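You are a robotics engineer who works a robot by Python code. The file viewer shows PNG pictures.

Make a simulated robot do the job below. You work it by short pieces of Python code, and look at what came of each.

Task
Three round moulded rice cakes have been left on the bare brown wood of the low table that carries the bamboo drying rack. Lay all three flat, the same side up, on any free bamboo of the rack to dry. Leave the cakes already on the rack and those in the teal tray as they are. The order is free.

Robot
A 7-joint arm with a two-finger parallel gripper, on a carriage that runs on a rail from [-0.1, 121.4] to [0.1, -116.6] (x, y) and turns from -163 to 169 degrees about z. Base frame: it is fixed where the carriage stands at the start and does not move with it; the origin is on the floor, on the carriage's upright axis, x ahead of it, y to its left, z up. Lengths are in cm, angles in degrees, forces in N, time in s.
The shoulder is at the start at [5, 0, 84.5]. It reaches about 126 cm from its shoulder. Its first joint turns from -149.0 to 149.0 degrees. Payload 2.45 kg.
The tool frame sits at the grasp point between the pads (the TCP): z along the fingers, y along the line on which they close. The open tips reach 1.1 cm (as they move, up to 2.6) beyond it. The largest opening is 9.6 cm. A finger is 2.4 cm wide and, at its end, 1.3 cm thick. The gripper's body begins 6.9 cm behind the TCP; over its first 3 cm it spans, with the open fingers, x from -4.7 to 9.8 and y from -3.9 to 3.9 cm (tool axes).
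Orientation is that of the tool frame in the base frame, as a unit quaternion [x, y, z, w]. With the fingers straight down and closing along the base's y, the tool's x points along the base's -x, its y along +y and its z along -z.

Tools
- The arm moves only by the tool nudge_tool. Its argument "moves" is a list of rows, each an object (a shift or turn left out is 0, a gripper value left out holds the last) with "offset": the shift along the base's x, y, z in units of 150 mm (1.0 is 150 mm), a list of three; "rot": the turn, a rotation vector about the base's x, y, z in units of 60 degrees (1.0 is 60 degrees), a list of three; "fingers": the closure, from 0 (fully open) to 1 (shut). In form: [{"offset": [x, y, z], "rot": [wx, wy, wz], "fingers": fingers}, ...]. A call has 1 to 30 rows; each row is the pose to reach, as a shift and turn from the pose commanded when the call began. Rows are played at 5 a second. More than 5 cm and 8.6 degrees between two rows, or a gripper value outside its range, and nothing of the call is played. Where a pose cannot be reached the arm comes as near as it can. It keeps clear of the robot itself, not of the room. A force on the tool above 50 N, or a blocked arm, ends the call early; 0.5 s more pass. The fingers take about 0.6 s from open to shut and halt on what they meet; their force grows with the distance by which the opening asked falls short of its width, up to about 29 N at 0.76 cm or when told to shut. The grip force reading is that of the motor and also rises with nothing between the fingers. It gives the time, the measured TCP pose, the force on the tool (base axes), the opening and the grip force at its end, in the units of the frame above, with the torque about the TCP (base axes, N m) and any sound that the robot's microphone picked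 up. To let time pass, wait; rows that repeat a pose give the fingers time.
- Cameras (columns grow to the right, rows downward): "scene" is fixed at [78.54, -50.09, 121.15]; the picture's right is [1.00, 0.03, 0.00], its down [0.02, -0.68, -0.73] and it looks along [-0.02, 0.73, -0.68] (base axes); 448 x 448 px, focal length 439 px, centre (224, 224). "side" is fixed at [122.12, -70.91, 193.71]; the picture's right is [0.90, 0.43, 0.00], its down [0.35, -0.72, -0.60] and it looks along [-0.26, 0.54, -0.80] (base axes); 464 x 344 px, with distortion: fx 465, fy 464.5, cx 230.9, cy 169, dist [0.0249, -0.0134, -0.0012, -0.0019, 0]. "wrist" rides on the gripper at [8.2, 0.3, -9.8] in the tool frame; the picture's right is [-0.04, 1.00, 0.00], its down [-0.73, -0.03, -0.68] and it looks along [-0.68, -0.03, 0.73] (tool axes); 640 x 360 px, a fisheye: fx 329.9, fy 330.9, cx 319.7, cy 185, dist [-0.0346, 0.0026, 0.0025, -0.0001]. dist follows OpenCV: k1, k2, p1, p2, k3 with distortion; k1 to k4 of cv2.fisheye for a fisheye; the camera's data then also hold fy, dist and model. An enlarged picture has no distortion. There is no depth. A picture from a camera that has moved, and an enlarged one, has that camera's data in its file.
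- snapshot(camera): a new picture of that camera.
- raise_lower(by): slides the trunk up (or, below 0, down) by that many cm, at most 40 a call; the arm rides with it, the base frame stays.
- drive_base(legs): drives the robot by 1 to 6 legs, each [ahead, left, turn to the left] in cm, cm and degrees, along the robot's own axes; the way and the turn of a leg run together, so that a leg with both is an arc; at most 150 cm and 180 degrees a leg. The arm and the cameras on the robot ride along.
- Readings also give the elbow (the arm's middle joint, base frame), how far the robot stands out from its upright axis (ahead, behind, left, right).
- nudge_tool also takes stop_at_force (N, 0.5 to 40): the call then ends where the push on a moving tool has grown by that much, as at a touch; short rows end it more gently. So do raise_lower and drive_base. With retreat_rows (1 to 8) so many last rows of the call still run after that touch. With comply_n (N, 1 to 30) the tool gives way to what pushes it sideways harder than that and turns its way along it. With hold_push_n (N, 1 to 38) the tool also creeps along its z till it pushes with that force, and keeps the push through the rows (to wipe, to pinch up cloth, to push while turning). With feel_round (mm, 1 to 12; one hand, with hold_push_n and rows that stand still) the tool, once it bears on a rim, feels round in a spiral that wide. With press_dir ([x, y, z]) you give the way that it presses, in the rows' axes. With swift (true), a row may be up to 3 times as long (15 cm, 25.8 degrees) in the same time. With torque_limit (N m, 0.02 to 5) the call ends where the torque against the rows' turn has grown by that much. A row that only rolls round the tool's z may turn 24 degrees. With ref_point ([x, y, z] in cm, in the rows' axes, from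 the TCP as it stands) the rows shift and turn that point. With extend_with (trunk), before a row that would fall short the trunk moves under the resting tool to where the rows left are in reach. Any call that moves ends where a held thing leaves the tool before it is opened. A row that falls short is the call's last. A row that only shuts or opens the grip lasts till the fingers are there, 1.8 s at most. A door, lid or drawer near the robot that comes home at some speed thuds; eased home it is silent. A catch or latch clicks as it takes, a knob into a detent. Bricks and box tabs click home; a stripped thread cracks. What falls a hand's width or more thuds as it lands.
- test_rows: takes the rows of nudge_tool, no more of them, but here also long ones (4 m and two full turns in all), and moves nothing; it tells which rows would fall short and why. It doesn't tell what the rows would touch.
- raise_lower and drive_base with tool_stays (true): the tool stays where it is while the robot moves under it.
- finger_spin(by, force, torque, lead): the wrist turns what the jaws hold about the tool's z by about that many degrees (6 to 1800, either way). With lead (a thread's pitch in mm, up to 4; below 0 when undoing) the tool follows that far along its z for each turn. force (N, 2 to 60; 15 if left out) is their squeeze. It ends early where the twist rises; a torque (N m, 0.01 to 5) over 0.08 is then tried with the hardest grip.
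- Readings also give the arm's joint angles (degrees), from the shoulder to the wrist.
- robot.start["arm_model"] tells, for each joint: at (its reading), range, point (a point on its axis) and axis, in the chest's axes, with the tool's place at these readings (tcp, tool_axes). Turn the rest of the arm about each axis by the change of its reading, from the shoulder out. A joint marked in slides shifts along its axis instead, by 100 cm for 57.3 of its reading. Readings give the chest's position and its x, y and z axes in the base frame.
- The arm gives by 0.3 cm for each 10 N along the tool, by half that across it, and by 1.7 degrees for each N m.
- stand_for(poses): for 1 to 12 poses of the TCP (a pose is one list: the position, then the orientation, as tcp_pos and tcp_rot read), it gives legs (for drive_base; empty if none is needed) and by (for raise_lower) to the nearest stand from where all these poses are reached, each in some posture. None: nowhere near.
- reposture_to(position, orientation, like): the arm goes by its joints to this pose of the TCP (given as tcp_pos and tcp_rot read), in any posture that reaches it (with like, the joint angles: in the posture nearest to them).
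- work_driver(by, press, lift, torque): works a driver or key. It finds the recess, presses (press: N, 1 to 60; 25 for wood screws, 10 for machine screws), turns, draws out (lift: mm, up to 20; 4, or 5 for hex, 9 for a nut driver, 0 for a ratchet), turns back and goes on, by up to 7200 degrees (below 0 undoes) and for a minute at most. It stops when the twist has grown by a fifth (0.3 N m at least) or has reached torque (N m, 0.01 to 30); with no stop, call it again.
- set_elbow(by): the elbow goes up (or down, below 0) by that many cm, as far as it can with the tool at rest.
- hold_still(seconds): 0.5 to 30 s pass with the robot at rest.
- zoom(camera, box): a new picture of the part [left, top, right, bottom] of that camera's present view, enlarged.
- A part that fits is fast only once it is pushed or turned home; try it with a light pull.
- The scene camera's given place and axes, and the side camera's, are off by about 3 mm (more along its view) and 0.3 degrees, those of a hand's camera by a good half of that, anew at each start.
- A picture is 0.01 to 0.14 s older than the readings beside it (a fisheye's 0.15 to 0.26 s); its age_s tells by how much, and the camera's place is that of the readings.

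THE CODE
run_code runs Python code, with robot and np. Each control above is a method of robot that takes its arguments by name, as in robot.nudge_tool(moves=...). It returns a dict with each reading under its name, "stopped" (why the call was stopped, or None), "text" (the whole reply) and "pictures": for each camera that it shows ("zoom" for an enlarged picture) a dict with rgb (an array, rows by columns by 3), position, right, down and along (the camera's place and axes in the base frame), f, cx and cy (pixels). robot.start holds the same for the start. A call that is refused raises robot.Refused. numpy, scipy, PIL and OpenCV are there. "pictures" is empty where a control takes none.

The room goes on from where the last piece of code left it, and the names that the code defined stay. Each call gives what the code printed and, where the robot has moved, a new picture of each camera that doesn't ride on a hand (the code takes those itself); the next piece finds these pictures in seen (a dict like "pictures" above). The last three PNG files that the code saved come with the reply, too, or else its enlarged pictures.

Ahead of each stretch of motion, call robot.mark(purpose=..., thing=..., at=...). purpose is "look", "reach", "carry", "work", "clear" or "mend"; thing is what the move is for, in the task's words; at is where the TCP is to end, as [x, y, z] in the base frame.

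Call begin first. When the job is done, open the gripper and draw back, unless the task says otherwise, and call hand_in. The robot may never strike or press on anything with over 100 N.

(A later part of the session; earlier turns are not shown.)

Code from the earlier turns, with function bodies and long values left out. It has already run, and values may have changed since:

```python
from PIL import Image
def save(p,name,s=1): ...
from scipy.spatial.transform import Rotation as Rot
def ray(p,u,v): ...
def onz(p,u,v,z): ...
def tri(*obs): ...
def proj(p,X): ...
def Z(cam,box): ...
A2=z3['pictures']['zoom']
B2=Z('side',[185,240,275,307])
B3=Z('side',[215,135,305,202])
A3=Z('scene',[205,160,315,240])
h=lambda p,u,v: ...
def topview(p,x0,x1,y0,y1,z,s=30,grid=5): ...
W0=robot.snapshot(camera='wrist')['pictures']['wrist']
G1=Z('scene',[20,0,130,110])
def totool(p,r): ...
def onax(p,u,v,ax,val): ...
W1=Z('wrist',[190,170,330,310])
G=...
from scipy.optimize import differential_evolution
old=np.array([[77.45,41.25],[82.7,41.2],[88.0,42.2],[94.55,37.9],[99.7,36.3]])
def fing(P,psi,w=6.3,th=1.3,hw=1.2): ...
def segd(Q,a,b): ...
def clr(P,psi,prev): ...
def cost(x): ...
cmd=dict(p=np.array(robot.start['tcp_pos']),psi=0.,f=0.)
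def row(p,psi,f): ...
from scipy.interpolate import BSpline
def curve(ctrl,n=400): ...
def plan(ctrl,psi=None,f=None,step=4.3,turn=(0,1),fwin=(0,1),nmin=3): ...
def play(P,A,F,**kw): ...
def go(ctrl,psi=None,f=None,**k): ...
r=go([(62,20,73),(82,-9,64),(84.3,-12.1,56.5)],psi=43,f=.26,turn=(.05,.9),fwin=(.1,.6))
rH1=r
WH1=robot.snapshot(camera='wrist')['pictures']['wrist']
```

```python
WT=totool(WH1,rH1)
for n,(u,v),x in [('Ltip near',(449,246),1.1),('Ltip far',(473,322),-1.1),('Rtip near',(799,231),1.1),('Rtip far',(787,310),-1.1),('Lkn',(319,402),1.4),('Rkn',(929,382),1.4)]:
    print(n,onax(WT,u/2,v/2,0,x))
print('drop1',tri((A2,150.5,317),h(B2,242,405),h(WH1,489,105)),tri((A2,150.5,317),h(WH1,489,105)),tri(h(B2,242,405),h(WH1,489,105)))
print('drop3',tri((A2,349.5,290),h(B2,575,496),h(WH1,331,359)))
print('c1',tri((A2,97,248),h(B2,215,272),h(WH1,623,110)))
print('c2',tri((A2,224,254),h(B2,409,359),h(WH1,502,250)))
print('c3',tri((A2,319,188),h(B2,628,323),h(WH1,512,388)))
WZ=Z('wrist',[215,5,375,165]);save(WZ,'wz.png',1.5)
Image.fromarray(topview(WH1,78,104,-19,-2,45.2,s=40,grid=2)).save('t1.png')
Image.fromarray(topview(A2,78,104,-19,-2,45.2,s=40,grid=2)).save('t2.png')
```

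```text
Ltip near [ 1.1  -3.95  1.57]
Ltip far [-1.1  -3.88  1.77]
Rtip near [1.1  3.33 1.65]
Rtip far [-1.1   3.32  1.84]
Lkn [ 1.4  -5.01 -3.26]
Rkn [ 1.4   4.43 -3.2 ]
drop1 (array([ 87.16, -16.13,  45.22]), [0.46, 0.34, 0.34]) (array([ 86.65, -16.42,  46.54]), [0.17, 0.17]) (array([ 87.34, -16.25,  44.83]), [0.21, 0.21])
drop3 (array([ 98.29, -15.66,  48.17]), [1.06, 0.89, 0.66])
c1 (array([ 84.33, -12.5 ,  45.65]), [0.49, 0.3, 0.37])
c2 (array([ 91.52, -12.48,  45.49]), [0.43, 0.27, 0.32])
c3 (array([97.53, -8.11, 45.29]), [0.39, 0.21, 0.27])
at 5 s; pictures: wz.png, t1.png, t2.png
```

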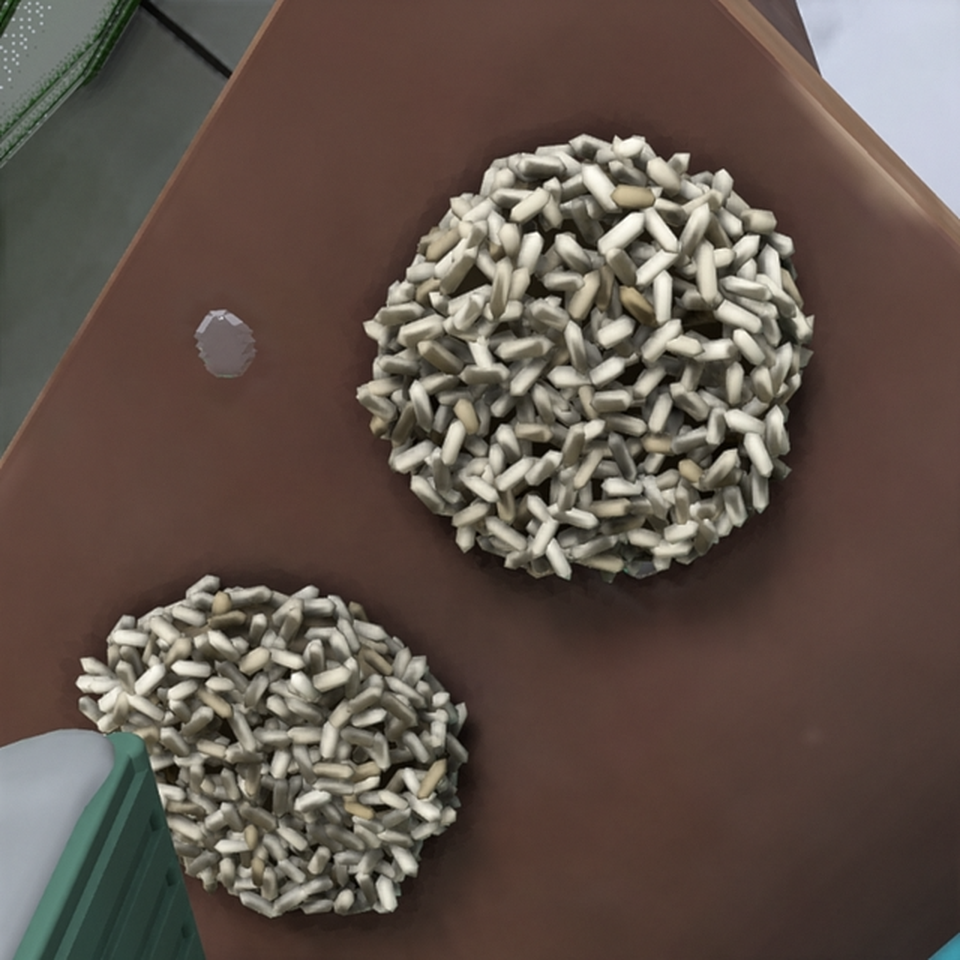

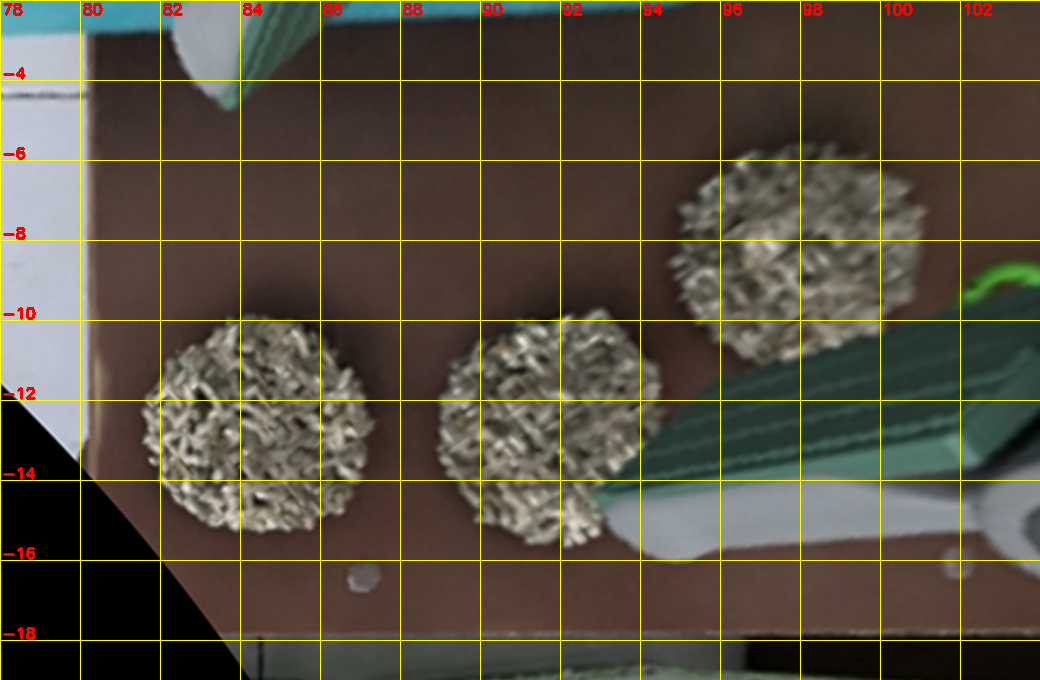

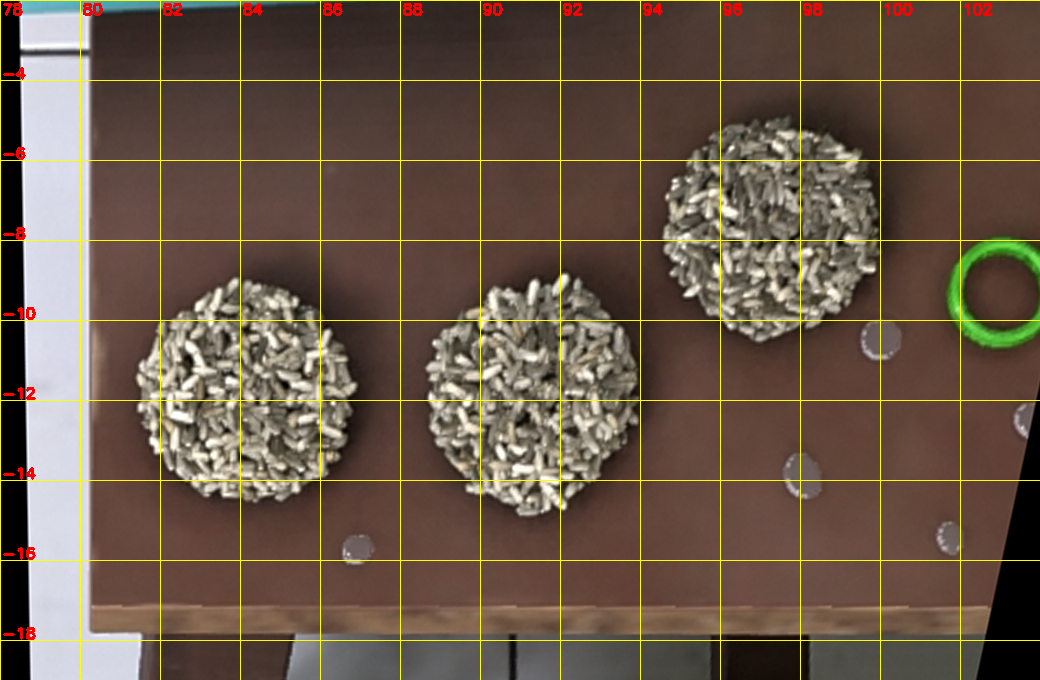

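```python
A5=Z('scene',[235,320,315,400]);B5=Z('side',[165,215,245,275])
WZ2=Z('wrist',[100,100,300,300])
save(A5,'a5.png',2);save(B5,'b5.png',2);save(WZ2,'wz2.png',1.5)
```

```text
at 5 s; pictures: a5.png, b5.png, wz2.png
```

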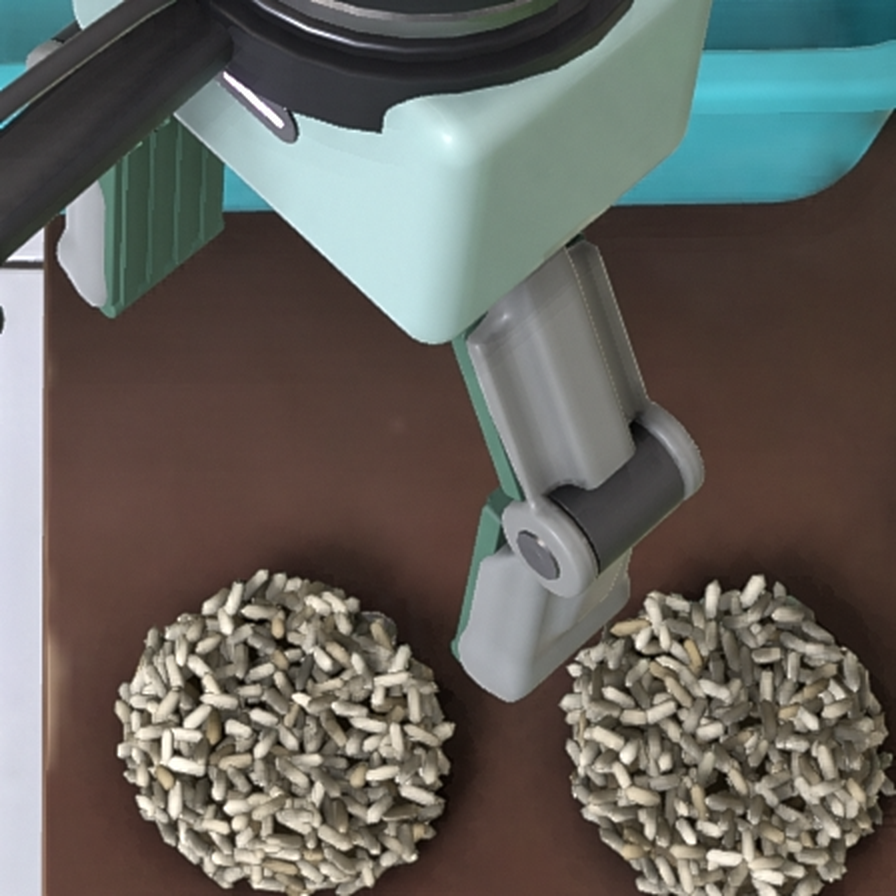

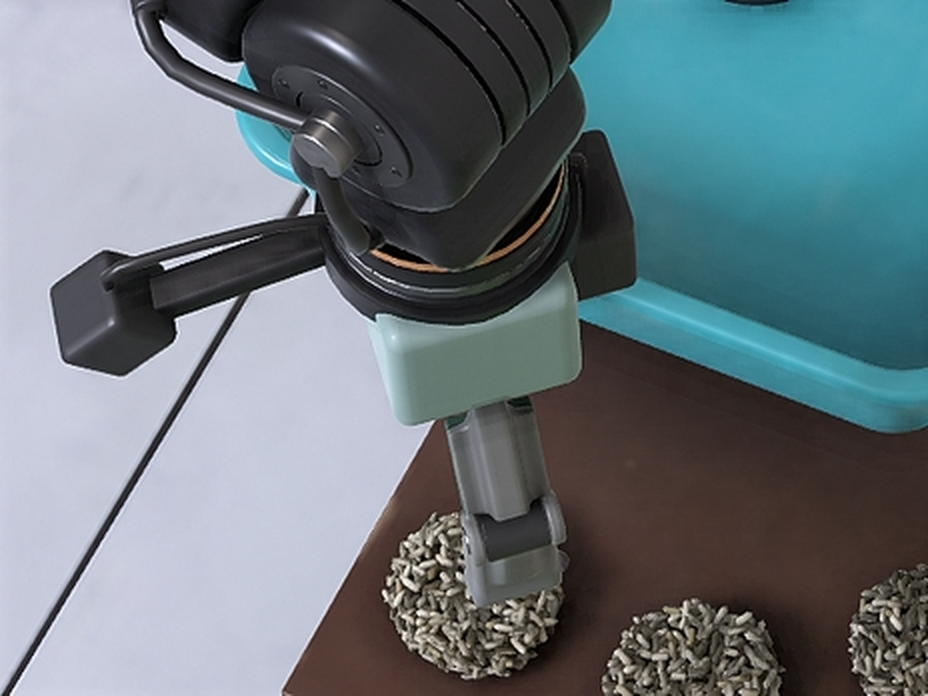

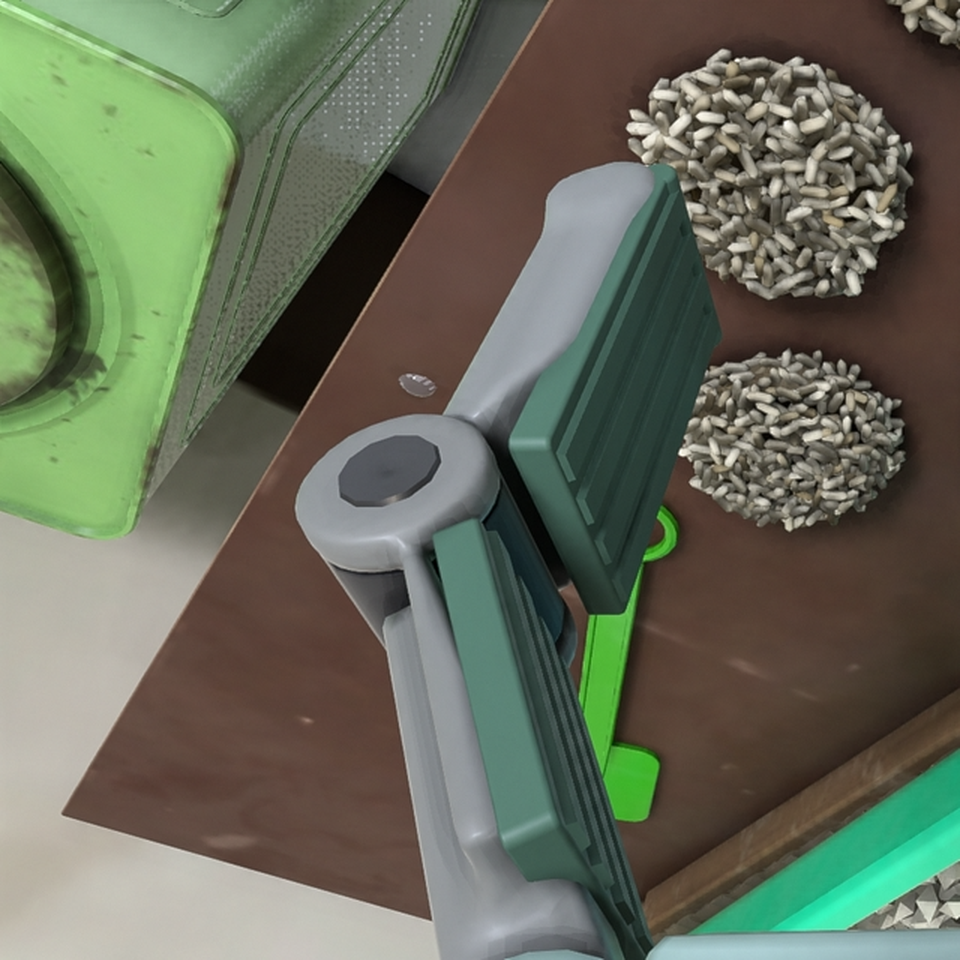

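```python
from scipy.optimize import least_squares
def pose(r): return Rot.from_quat(r['tcp_rot']).as_matrix(),np.array(r['tcp_pos'],float)
PH1=(Rot.from_rotvec(np.radians([0,0,42.7])).as_matrix()@np.diag([-1,1,-1.]),np.array(rH1['tcp_pos']))
PH1=pose(rH1);P0=pose(robot.start)
def ob(cam,p,u,v,s=1,ps=None): o,d=ray(p,u/s,v/s);return (cam,o,d,ps)
def corr(o,x):
    cam,org,d,ps=o;i={'A':0,'B':6,'W':12}[cam];dp=x[i:i+3];dr=np.radians(x[i+3:i+6])
    if cam=='W': dp=ps[0]@dp;dr=ps[0]@dr
    return org+dp,Rot.from_rotvec(dr).apply(d)
a=lambda p,u,v,s=1:ob('A',p,u,v,s);b=lambda p,u,v,s=1:ob('B',p,u,v,s);w=lambda p,u,v,s,ps:ob('W',p,u,v,s,ps)
pts={'drop1':('T',[a(A2,150.5,317),b(B2,242,405,2),w(WZ,225,345,1.5,PH1)]),
'drop4':('T',[a(A2,422,319),b(B2,660,585,2),w(WZ2,418,384,1.5,PH1)]),
'speck':('T',[a(A5,396,424,2),b(B5,631,464,2),w(WZ,811,737,1.5,PH1)]),
'drop2':('T',[a(A2,373.5,233),b(B2,674,430,2)]),'drop3':('T',[a(A2,349.5,290),b(B2,575,496,2)]),
'g1':('R',[a(A3,168,558,2),b(B3,271,287,2),w(W1,501,377,2,P0)]),
'g2':('R',[a(A3,333,553,2),b(B3,398,323,2),w(W1,572,528,2,P0)]),
'g3':('R',[a(A3,394,548,2),b(B3,447,334,2),w(W1,602,581,2,P0)]),
'g4':('R',[a(A3,468,553,2),b(B3,502,361,2),w(W1,612,641,2,P0)]),
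'g5':('R',[a(A3,743,557,2),b(B3,711,437,2),w(W1,677,840,2,P0)]),
'nail':(None,[b(B3,161,190,2),w(W1,547,188,2,P0)])}
# tool features: params hx, ztip7, kx, ky, kz
gs=700/448
def toolobs(q):
    hx,zt,kx,ky,kz=q;y=3.525;y0=4.79
    return [((kx,-ky,kz),PH1,[a(A5,537,554,2),w(WZ2,390,468,1.5,PH1)]),((kx,ky,kz),PH1,[w(WH1,929,382,2,PH1)]),
     ((hx,y,zt),PH1,[a(A5,116,316,2),w(WH1,799,231,2,PH1)]),((-hx,y,zt),PH1,[a(A5,223,229,2),w(WH1,787,310,2,PH1)]),
     ((hx,-y,zt),PH1,[w(WZ2,673,168,1.5,PH1)]),((-hx,-y,zt),PH1,[w(WZ2,722,337,1.5,PH1)]),
     ((hx,-y0,1.1),P0,[w(W0,288,206,1.5,P0)]),((-hx,-y0,1.1),P0,[w(W0,310,270,1.5,P0)]),
     ((hx,y0,1.1),P0,[w(W0,652,192,1.5,P0),a(G1,412,449,gs)]),((-hx,y0,1.1),P0,[w(W0,638,258,1.5,P0),a(G1,473,449,gs)])]
names=list(pts)
def rr(X,o,x,sig):
    org,d=corr(o,x);return np.cross(X-org,d)/sig
def res(x):
    out=[x[0:3]/.35,x[3:6]/.3,x[6:9]/.35,x[9:12]/.3,x[12:15]/.2,x[15:18]/.2,[(x[20]-1.15)/.05]]
    for i,n in enumerate(names):
        X=x[25+3*i:28+3*i];pl,os_=pts[n]
        for o in os_: out.append(rr(X,o,x,.06))
        if pl: out.append([(X[2]-x[18 if pl=='T' else 19])/.05])
    for Xt,ps,os_ in toolobs(x[20:25]):
        for o in os_: out.append(rr(ps[0]@np.array(Xt)+ps[1],o,x,.06 if o[0]=='W' else .1))
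    return np.concatenate(out)
def tric(os_,x):
    A=np.zeros((3,3));bb=np.zeros(3)
    for o in os_:
        org,d=corr(o,x);M=np.eye(3)-np.outer(d,d);A+=M;bb+=M@org
    return np.linalg.solve(A,bb)
x0=np.r_[np.zeros(18),44.5,47,1.15,2,1.4,4.7,-3,np.concatenate([tric(pts[n][1],np.zeros(18)) for n in names])]
sol=least_squares(res,x0);XC=sol.x;sd=np.sqrt(np.diag(np.linalg.inv(sol.jac.T@sol.jac)))
print('cost',sol.cost,len(sol.fun));print(XC[:18].reshape(3,6).round(2));print('table,rack',XC[18:20].round(2),sd[18:20].round(2),'tool',XC[20:25].round(2))
for i,n in enumerate(names): print(n,XC[25+3*i:28+3*i].round(2))
for n,os_ in {'c1':[a(A2,97,248),b(B2,215,272,2),w(WZ,588,355,1.5,PH1)],'c2':[a(A2,224,254),b(B2,409,359,2),w(WZ2,770,175,1.5,PH1)],'c3':[a(A2,319,188),b(B2,628,323,2),w(WZ2,792,440,1.5,PH1)],
 'r1':[a(A3,191,374,2),b(B3,378,124,2),w(W1,909,396,2,P0)],'r4':[a(A3,722,448,2),b(B3,751,337,2),w(W1,855,845,2,P0)],'fork':[b(B3,447,390,2),w(W1,524,606,2,P0)],
 'browngrain':[a(A5,163,778,2),w(WZ,632,196,1.5,PH1)]}.items(): print(n,tric(os_,XC).round(2))
```

```text
cost 21.800153138149902 164
[[ 0.02 -0.77  0.41 -0.01  0.1   0.05]
 [ 0.   -0.25  0.13  0.    0.2  -0.06]
 [-0.07  0.29  0.47 -0.12  0.    0.23]]
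table,rack [44.73 46.8 ] [0.15 0.13] tool [ 1.14  1.95  1.16  4.84 -2.57]
drop1 [ 86.88 -16.12  44.74]
drop4 [101.83 -15.81  44.71]
speck [86.21 -6.54 44.73]
drop2 [100.08 -10.8   44.73]
drop3 [ 98.11 -14.26  44.73]
g1 [76.59 32.66 46.81]
g2 [81.75 33.13 46.8 ]
g3 [83.67 33.44 46.8 ]
g4 [86.03 33.21 46.78]
g5 [94.6  33.27 46.78]
nail [70.78 34.91 47.13]
c1 [ 83.99 -12.61  45.4 ]
c2 [ 91.22 -12.6   45.26]
c3 [97.24 -8.28 45.17]
r1 [77.14 41.41 47.28]
r4 [94.32 38.   47.24]
fork [84.72 31.27 46.58]
browngrain [ 82.02 -13.66  46.17]
at 5 s; pictures: none, as the robot has not moved
```

```python
robot.mark(purpose='reach',thing='left rice cake on the table',at=[84.0,-12.6,47.3])
r=go([(84.05,-12.55,53),(84.05,-12.55,47.35)],step=2.2)
WG=robot.snapshot(camera='wrist')['pictures']['wrist'];save(WG,'wg0.png',1.5)
def fw(w): return 1-w/9.55
def grip(w,n=4,hold=1):
    F=np.r_[np.linspace(cmd['f'],fw(w),n+1)[1:],[fw(w)]*hold]
    return play([cmd['p']]*len(F),[cmd['psi']]*len(F),F)
if abs(r['force'][2])<3 and not r['stopped']:
    r=grip(5.05)
    WG=robot.snapshot(camera='wrist')['pictures']['wrist'];save(WG,'wg1.png',1.5)
```

```text
t 6.9 tcp [84.13, -12.48, 47.24] rotvec [ 0.  -0.4 42.7] F [0.2, 0.1, -1.1] w 7.05 grip 0.0 stopped None
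t 9.5 tcp [84.18, -12.54, 47.46] rotvec [ 0.   0.  42.8] F [-0.2, 0.2, 6.3] w 4.94 grip 0.0 stopped None
at 10 s; pictures: scene, side, wg0.png, wg1.png
```

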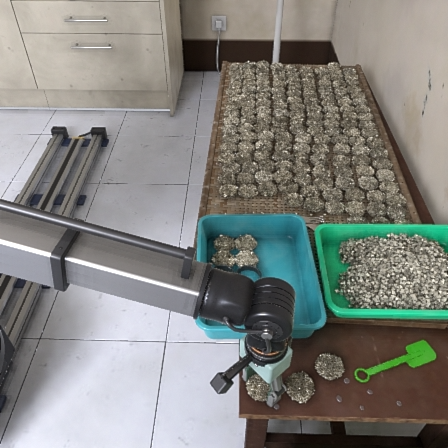

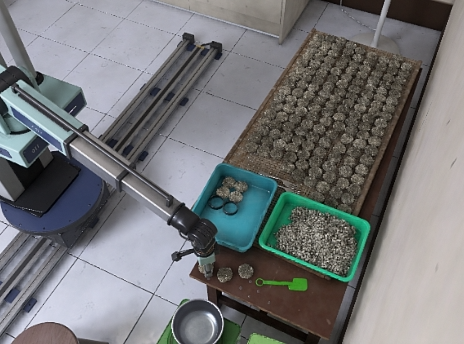

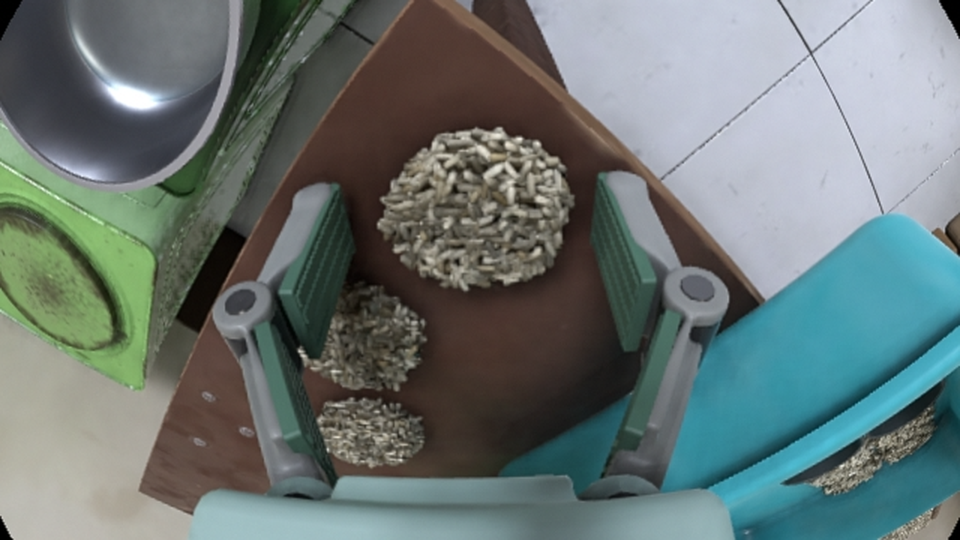

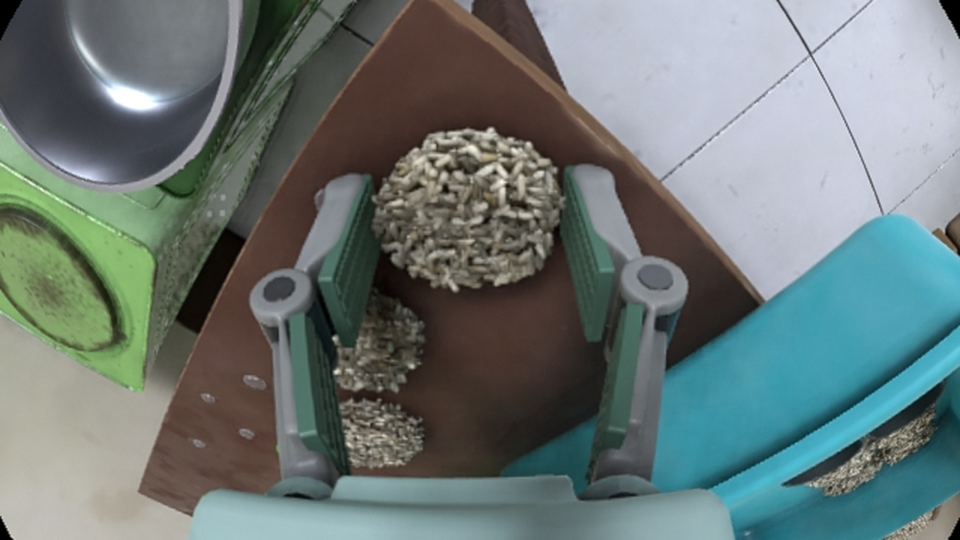

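```python
def fw(w): return (9.65-w)/10
p=cmd['p']+[0,0,.35]
r=play([p]*3,[cmd['psi']]*3,[fw(4.55)]*3)
WG=Z('wrist',[200,50,420,270]);save(WG,'wg1.png',1.3)
```

```text
t 10.4 tcp [84.09, -12.59, 47.57] rotvec [ 0.   0.  42.8] F [0.0, -0.1, -0.3] w 4.94 grip 6.4 stopped None
at 10 s; pictures: scene, side, wg1.png
```

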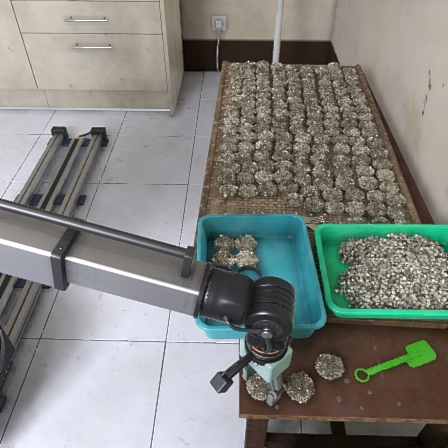

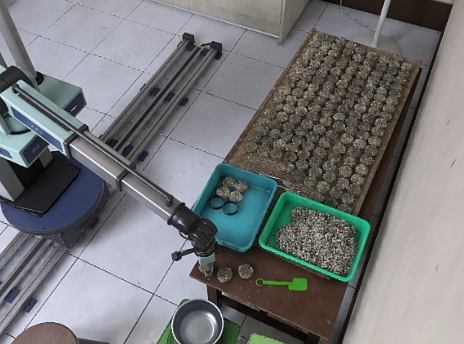

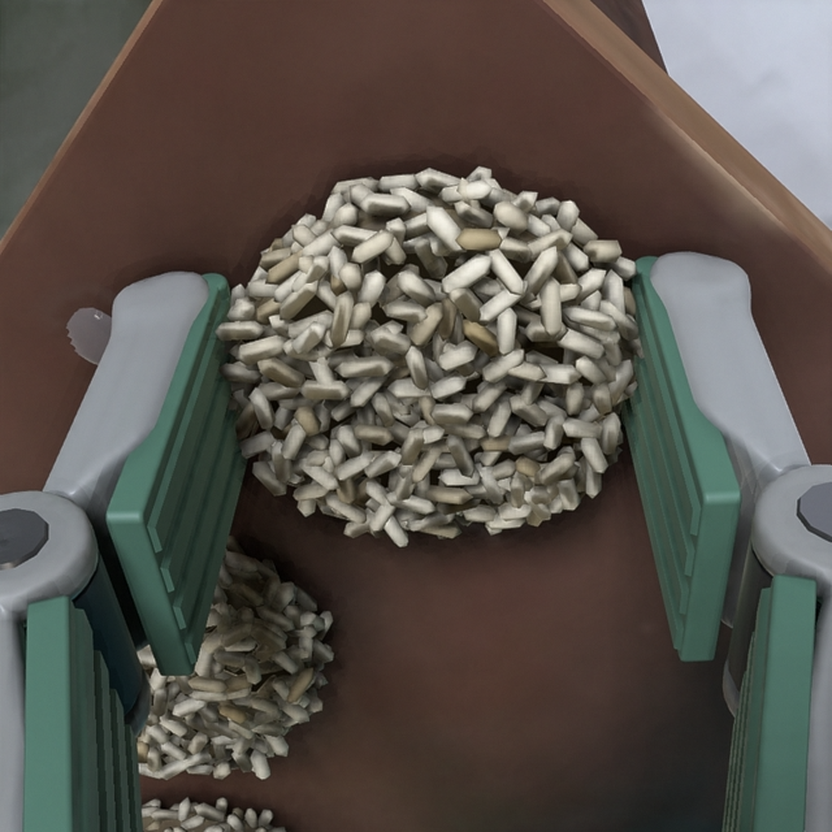

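```python
def over(p0,p1,zt=60.):
    p0=np.array(p0,float);p1=np.array(p1,float);m=lambda t,z:(*(p0+(p1-p0)*t)[:2],z)
    return [m(0,(p0[2]+zt)/2+1),m(0,zt),m(.2,zt+.5),m(.8,zt+.5),m(1,zt),tuple(p1)]
def minz(ctrl):
    C=curve([cmd['p']]+list(ctrl));k=(C[:,1]>-10.5)&(C[:,1]<31);return C[k,2].min().round(1)
ctrl=over(cmd['p'],(88,35.4,53.5));print(minz(ctrl))
assert minz(ctrl)>57
robot.mark(purpose='carry',thing='left rice cake to the free bamboo of the rack',at=[88,35.4,49.55])
r=go(ctrl,psi=68,turn=(.2,.8),step=4.0)
rP1=r;WP1=robot.snapshot(camera='wrist')['pictures']['wrist'];save(WP1,'wp1.png',2)
def fixw(p,r):
    R,t=pose(r);q=dict(p);q['position']=np.array(p['position'])+R@XC[12:15];D=Rot.from_rotvec(R@np.radians(XC[15:18]))
    for k in('right','down','along'): q[k]=D.apply(p[k])
    return q
Image.fromarray(topview(fixw(WP1,r),70,100,24,46,47.3,s=36,grid=2)).save('t1.png')
```

```text
59.1
t 12.8 tcp [85.39, 4.73, 60.48] rotvec [-0.1 -0.1 52.2] F [0.0, -0.8, 0.3] w 4.67 grip 0.1 stopped stopped in row 11: the held thing left the tool; the commanded pose is now the measured one
at 13 s; pictures: scene, side, wp1.png, t1.png
```

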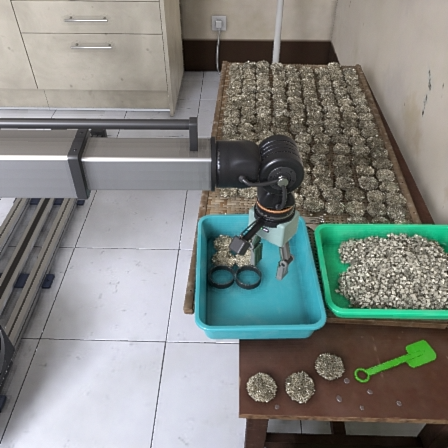

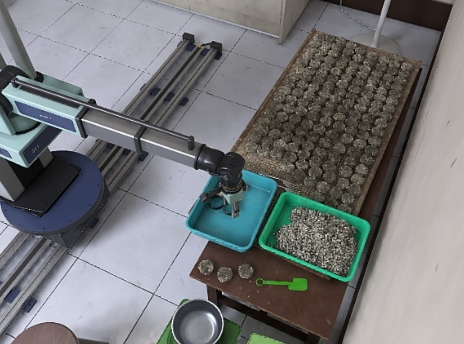

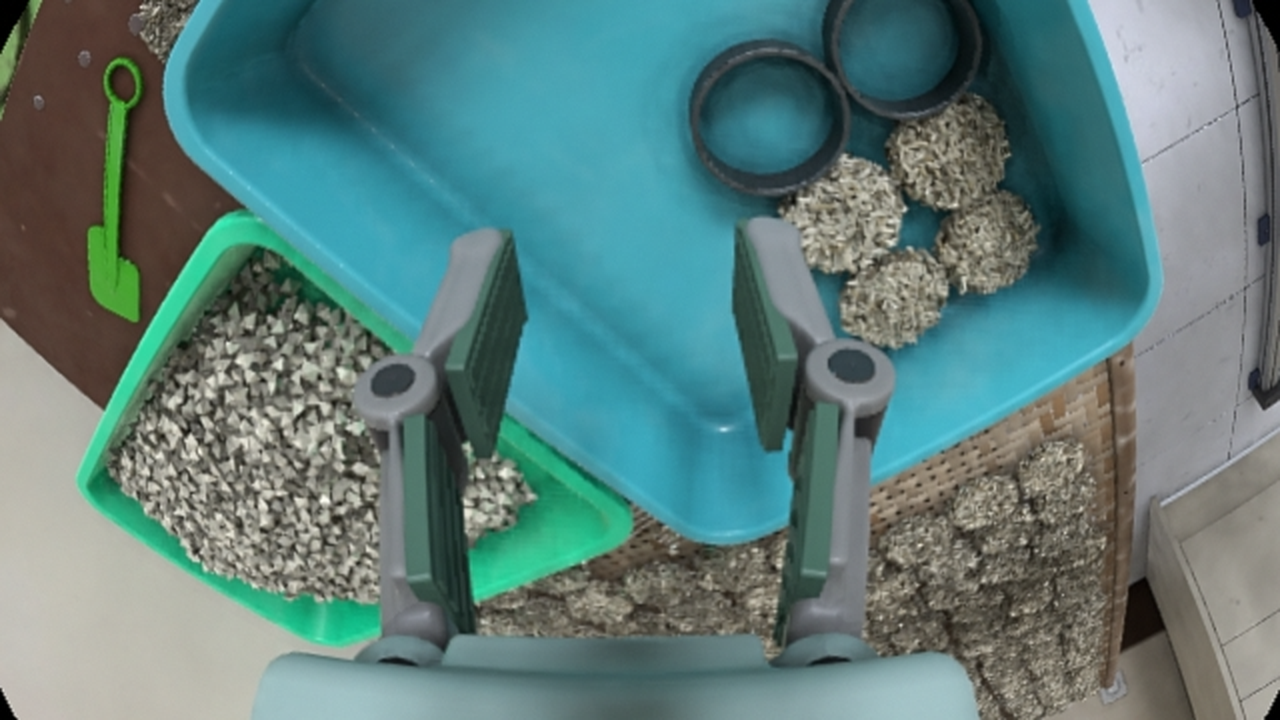

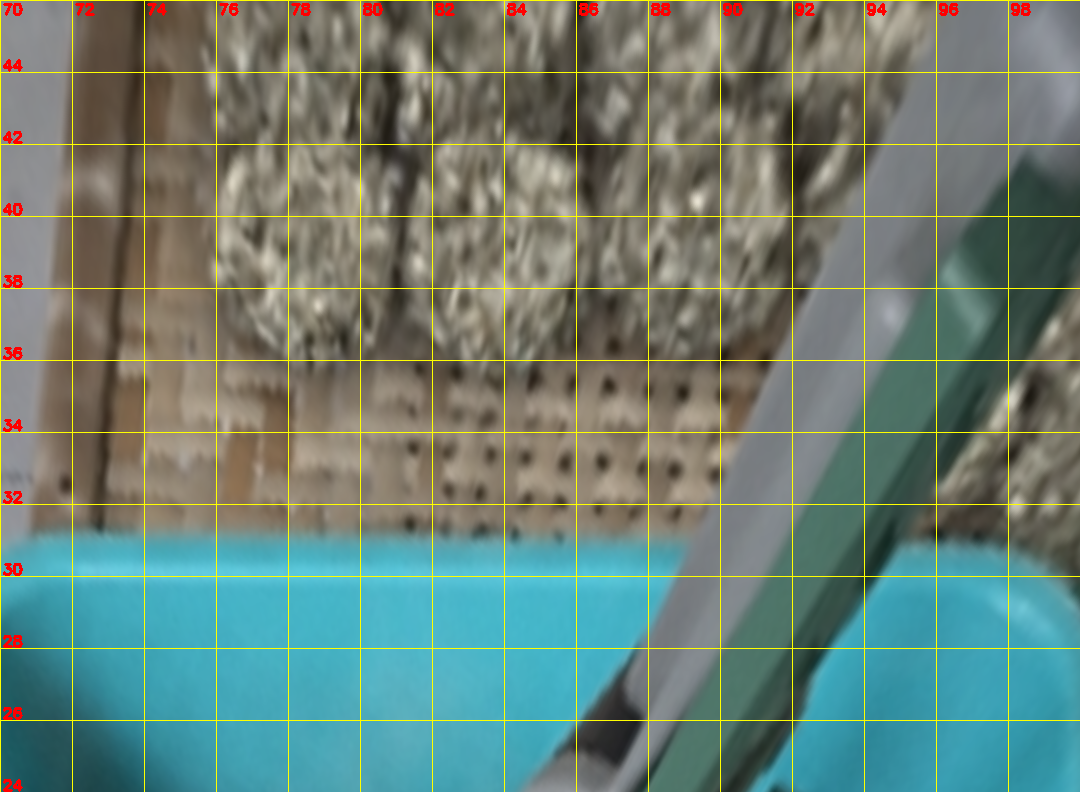

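```python
print(r['text'])
A6=Z('scene',[235,350,315,430]);B6=Z('side',[185,240,275,307])
save(A6,'a6.png',2);save(B6,'b6.png',2)
i1=topview(A5,80,90,-17,-7,46,s=60,grid=50);i2=topview(A6,80,90,-17,-7,46,s=60,grid=50)
Image.fromarray(np.hstack([i1,i2])).save('cmp.png')
```

```text
t: 12.8
tcp_pos: [85.39, 4.73, 60.48]
tcp_rot: [-0.44, 0.898, -0.001, 0.001]
force: [0.0, -0.8, 0.3]
moment: [0.06, 0.02, -0.01]
gripper_width: 4.67
finger_force: 0.1
joint angles: [-3.5, 88.3, 10.2, 9.6, 0.0, -88.2, -48.7]
elbow: [75.34, 3.66, 82.62]
joints allow a turn about the tool's z of: [220.0, -120.0]
trunk travel left (down, up): [-35.0, 36.0]
robot x, y, heading: [0.26, 0.15, -0.2]
stands out: [89.9, 26.7, 142.4, 137.6]
chest position: [0.02, 0.01, 84.48]
chest axes: [[1.0, -0.0002, 0.0], [0.0002, 1.0, 0.0], [0.0, 0.0, 1.0]]
stopped in row 11: the held thing left the tool; the commanded pose is now the measured one
at 13 s; pictures: a6.png, b6.png, cmp.png
```

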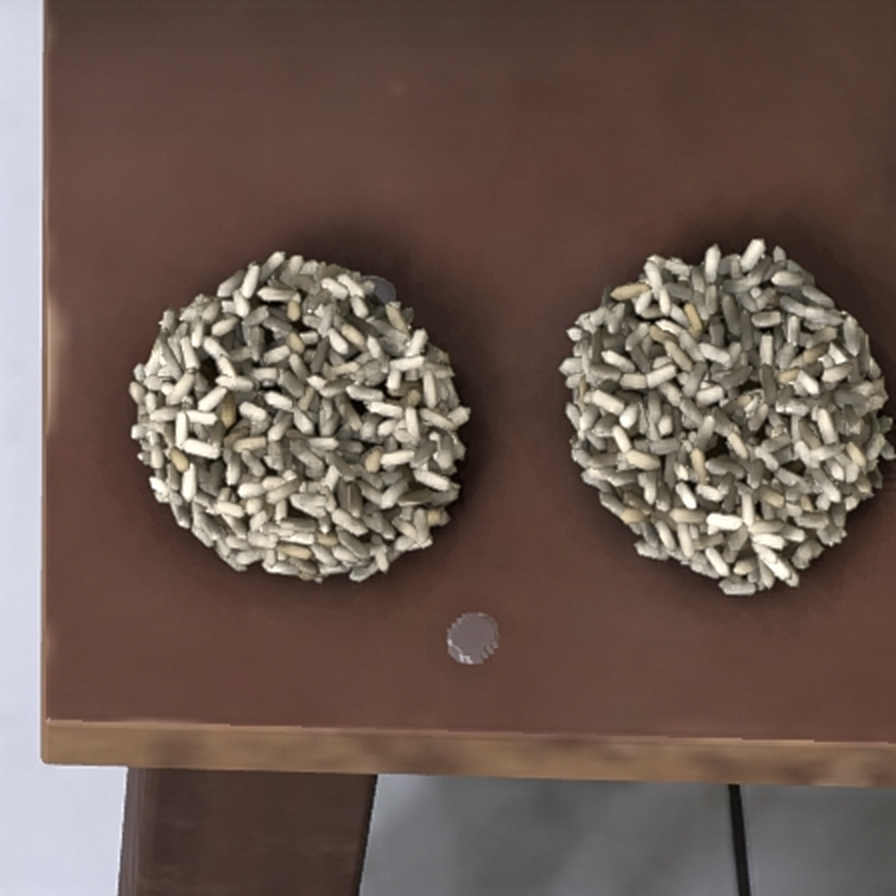

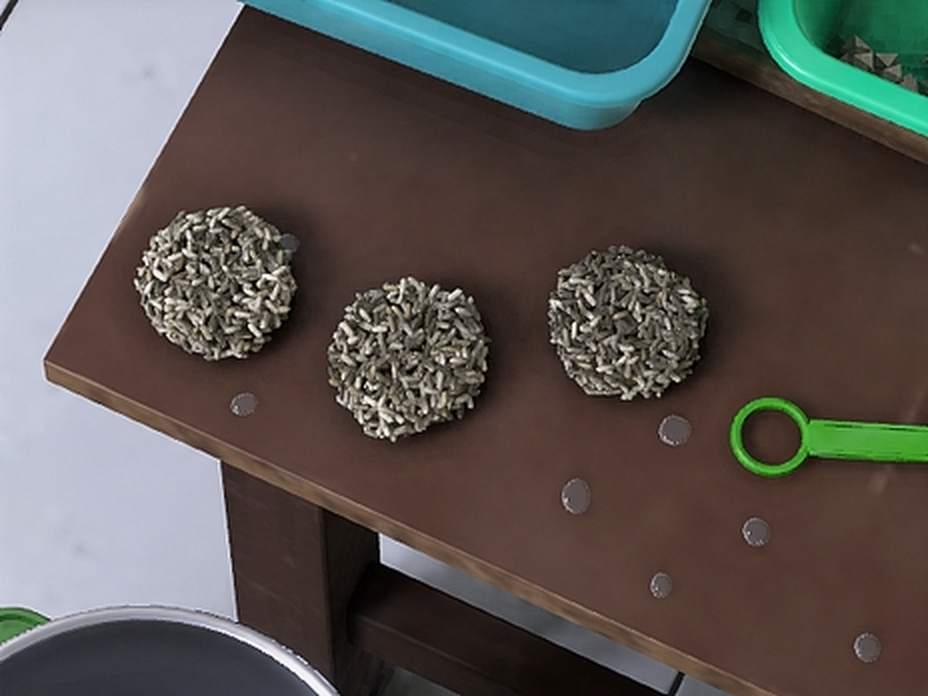

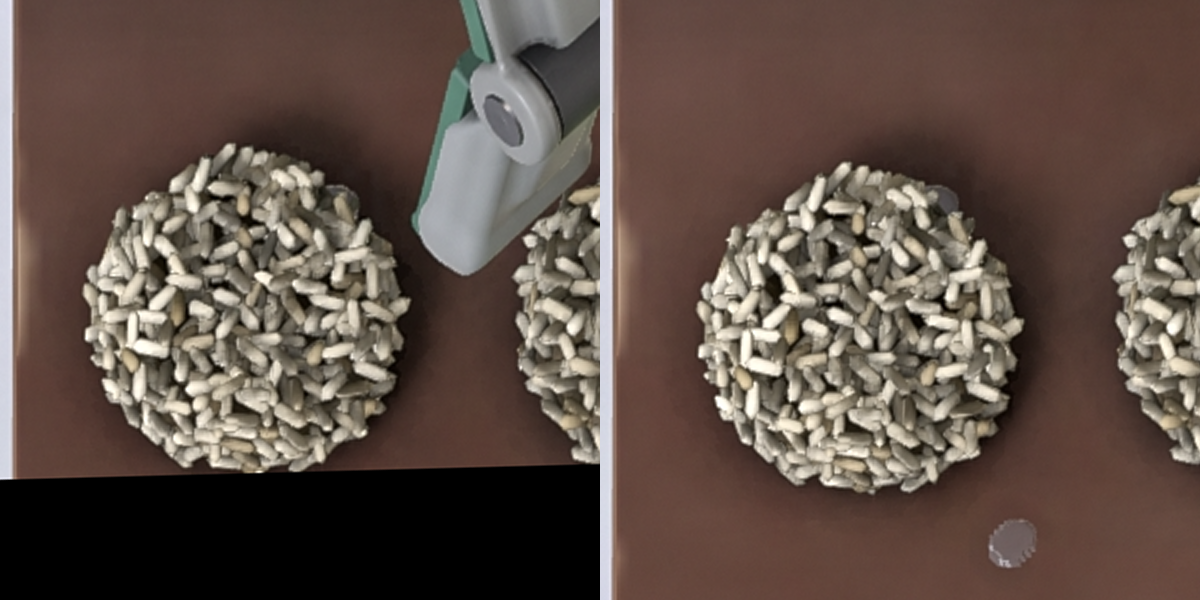

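```python
s=robot.snapshot(camera='wrist');print({k:s[k] for k in s if k not in('pictures','text')})
WN=Z('wrist',[200,50,420,270]);save(WN,'wn.png',1.3)
rG={'tcp_pos':[84.09,-12.59,47.57],'tcp_rot':(Rot.from_euler('z',42.8,degrees=True)*Rot.from_quat([0,1,0,0])).as_quat()}
T=totool(fixw(WG,rG),rG)
for n,(u,v),x in [('L near',(228,278),1.14),('L far',(245,460),-1.14),('R near',(637,259),1.14),('R far',(622,450),-1.14),('Lroot',(143,512),1.14),('Rroot',(703,490),1.14)]: print(n,onax(T,u/1.3,v/1.3,0,x))
PG=pose(rG)
# grains of the cake, after the shift: wrist at the grasp, scene and side now
for n,os_ in {'brown edge':[w(WG,478,239,1.3,PG),a(A6,180,461,2)],'brown mid':[w(WG,481,336,1.3,PG),a(A6,228,413,2)],'brown left':[w(WG,283,269,1.3,PG),a(A6,294,551,2)],'brown r':[w(WG,525,467,1.3,PG),a(A6,294,310,2)],'brown l2':[w(WG,307,419,1.3,PG),a(A6,373,462,2)]}.items(): print(n,tric(os_,XC).round(2))
WS=Z('wrist',[0,0,110,110]);save(WS,'ws.png',1.3)
W2=Z('wrist',[380,30,540,190]);save(W2,'w2.png',1.5)
```

```text
{'stopped': None, 'taken': ''}
L near [ 1.14 -2.62  2.53]
L far [-1.14 -2.71  1.8 ]
R near [1.14 2.37 2.59]
R far [-1.14  2.22  1.72]
Lroot [ 1.14 -2.8  -1.7 ]
Rroot [ 1.14  2.47 -1.67]
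brown edge [ 82.31 -13.69  45.79]
brown mid [ 83.06 -13.04  46.21]
brown left [ 84.1  -15.08  45.66]
brown r [ 84.15 -11.35  46.33]
brown l2 [ 85.36 -13.82  46.18]
at 13 s; pictures: wn.png, ws.png, w2.png
```

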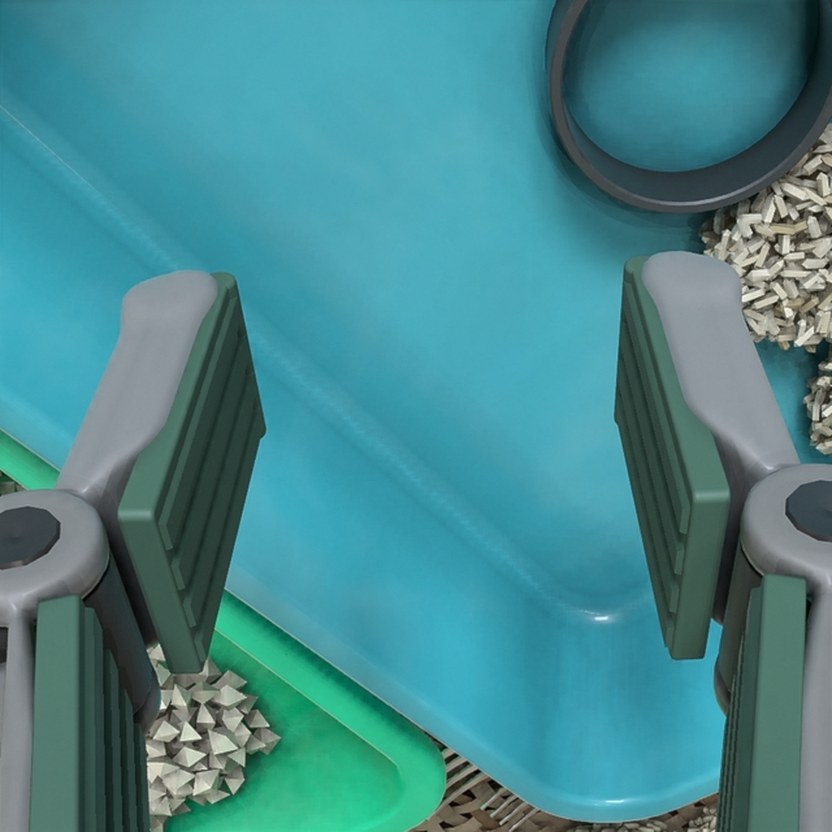

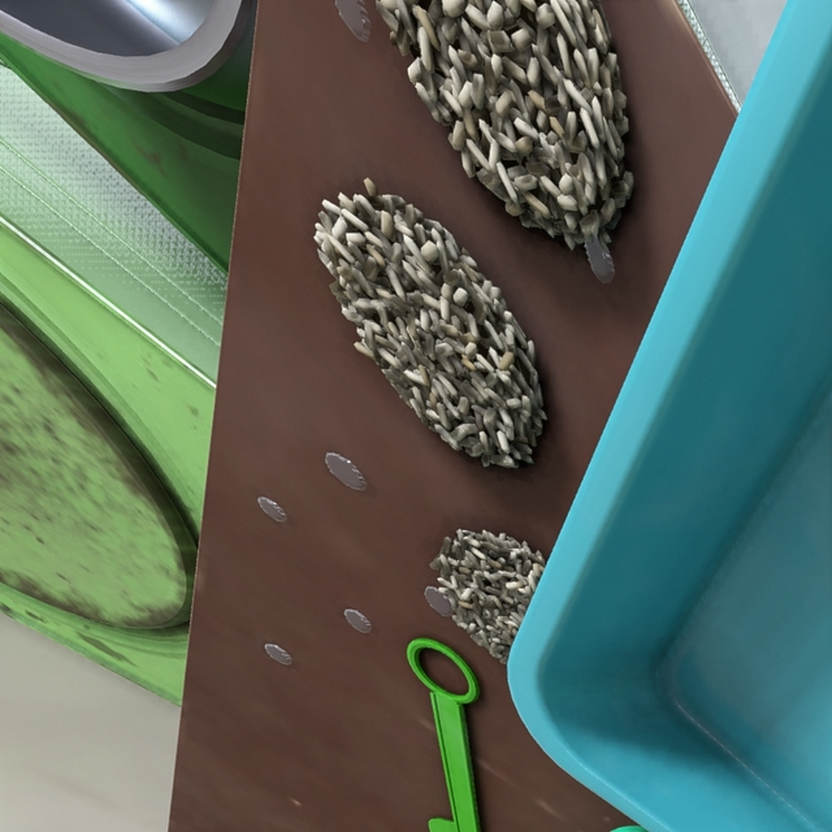

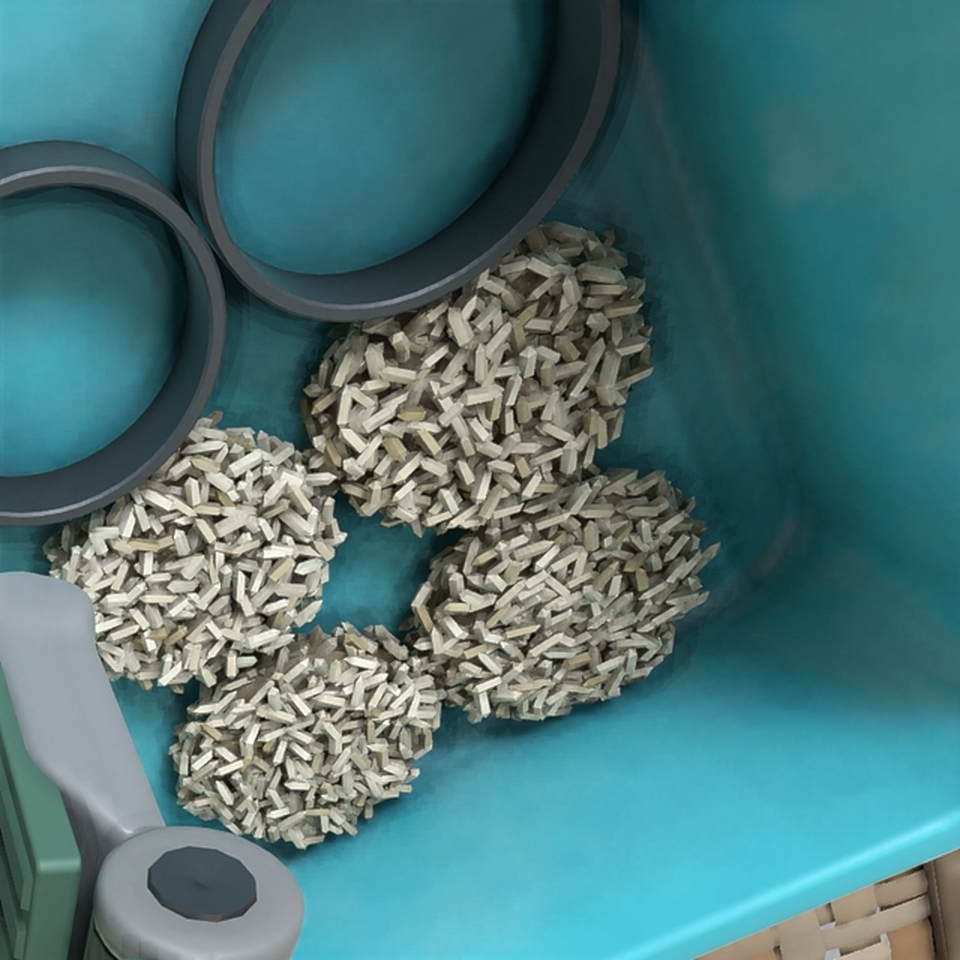

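```python
print(WN['position'],WP1['position'],rP1['tcp_pos'])
# present pose from the wrist camera's given place
def pose_from_cam(p):
    Rc=np.stack([p['right'],p['down'],p['along']],1);T0=totool(W0,robot.start);Rt=np.stack([T0['right'],T0['down'],T0['along']],1)
    R=Rot.from_matrix(Rc@Rt.T).as_matrix();return R,np.array(p['position'])-R@T0['position']
PN=pose_from_cam(s['pictures']['wrist']);print(PN[1],np.degrees((Rot.from_matrix(PN[0])*Rot.from_quat([0,1,0,0]).inv()).as_rotvec()))
pts['drop3'][1].append(w(WS,345,470,1.3,PN));pts['drop4'][1].append(w(WS,272,509,1.3,PN))
pts['drop5']=('T',[b(B2,756,531,2),w(WS,357,620,1.3,PN)]);pts['drop6']=('T',[b(B2,866,647,2),w(WS,278,654,1.3,PN)])
names=list(pts)
x0=np.r_[XC[:25],np.concatenate([tric(pts[n][1],XC) for n in names])]
sol=least_squares(res,x0);XC=sol.x;sd=np.sqrt(np.diag(np.linalg.inv(sol.jac.T@sol.jac)))
print('cost',sol.cost,len(sol.fun));print(XC[:18].reshape(3,6).round(2));print('table,rack',XC[18:20].round(2),sd[18:20].round(2),'tool',XC[20:25].round(2))
for i,n in enumerate(names): print(n,XC[25+3*i:28+3*i].round(2))
rN={'tcp_pos':PN[1],'tcp_rot':Rot.from_matrix(PN[0]).as_quat()}
T=totool(fixw(WN,rN),rN)
for n,(u,v),x in [('L near',(236,277),1),('L far',(267,430),-1),('R near',(624,262),1),('R far',(615,416),-1)]: print(n,onax(T,u/1.3,v/1.3,0,x*XC[20]))
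for n,os_ in {'brown edge':[w(WG,478,239,1.3,PG),a(A6,180,461,2)],'brown mid':[w(WG,481,336,1.3,PG),a(A6,228,413,2)],'brown left':[w(WG,283,269,1.3,PG),a(A6,294,551,2)],'brown r':[w(WG,525,467,1.3,PG),a(A6,294,310,2)],'brown l2':[w(WG,307,419,1.3,PG),a(A6,373,462,2)],
'c1':[a(A6,300,418,2),b(B6,216,283,2)],'c2':[a(A2,224,254),b(B2,409,359,2),w(WZ2,770,175,1.5,PH1),w(WS,432,327,1.3,PN)]}.items(): print(n,tric(os_,XC).round(2))
def fixc(p,c):
    i={'A':0,'B':6}[c];q=dict(p);q['position']=np.array(p['position'])+XC[i:i+3];D=Rot.from_rotvec(np.radians(XC[i+3:i+6]))
    for k in('right','down','along'): q[k]=D.apply(p[k])
    return q
i1=topview(fixc(A6,'A'),80,96,-17,-8,45.5,s=60,grid=1);i2=topview(fixw(WS,rN),80,96,-17,-8,45.5,s=60,grid=1)
Image.fromarray(np.vstack([i1,i2])).save('cmp.png')
```

```text
[80.16 -1.47 70.4 ] [80.16 -1.47 70.4 ] [85.39, 4.73, 60.48]
[85.38163864  4.66216585 60.56784195] [-0.19814255 -0.06929771 52.17917757]
cost 985.5333737324684 184
[[ 0.02 -0.34 -2.01  0.86  0.85 -0.13]
 [-2.3  -0.19 -2.03 -0.17  1.44 -2.25]
 [-0.46  0.48  0.68  2.19  0.57 -0.43]]
table,rack [48.43 47.43] [0.1  0.12] tool [ 1.1   1.81  1.82  4.17 -3.29]
drop1 [ 85.3  -16.94  48.51]
drop4 [ 98.93 -17.02  48.31]
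speck [84.8  -8.37 48.53]
drop2 [ 97.67 -12.5   48.42]
drop3 [ 95.6  -15.87  48.48]
g1 [75.91 32.19 47.55]
g2 [80.97 32.61 47.47]
g3 [82.86 32.89 47.44]
g4 [85.16 32.65 47.41]
g5 [93.57 32.62 47.31]
nail [70.15 34.5  48.19]
drop5 [101.04 -14.97  48.39]
drop6 [105.49 -17.11  48.35]
L near [ 1.1  -2.35  2.08]
L far [-1.1  -2.32  2.07]
R near [1.1  2.09 2.32]
R far [-1.1   2.13  2.33]
brown edge [ 81.24 -14.74  48.95]
brown mid [ 81.95 -14.03  48.9 ]
brown left [ 82.98 -15.58  48.01]
brown r [ 83.05 -12.31  48.45]
brown l2 [ 84.15 -14.38  48.19]
c1 [ 82.87 -14.76  50.67]
c2 [ 89.15 -14.    49.27]
at 13 s; pictures: cmp.png
```

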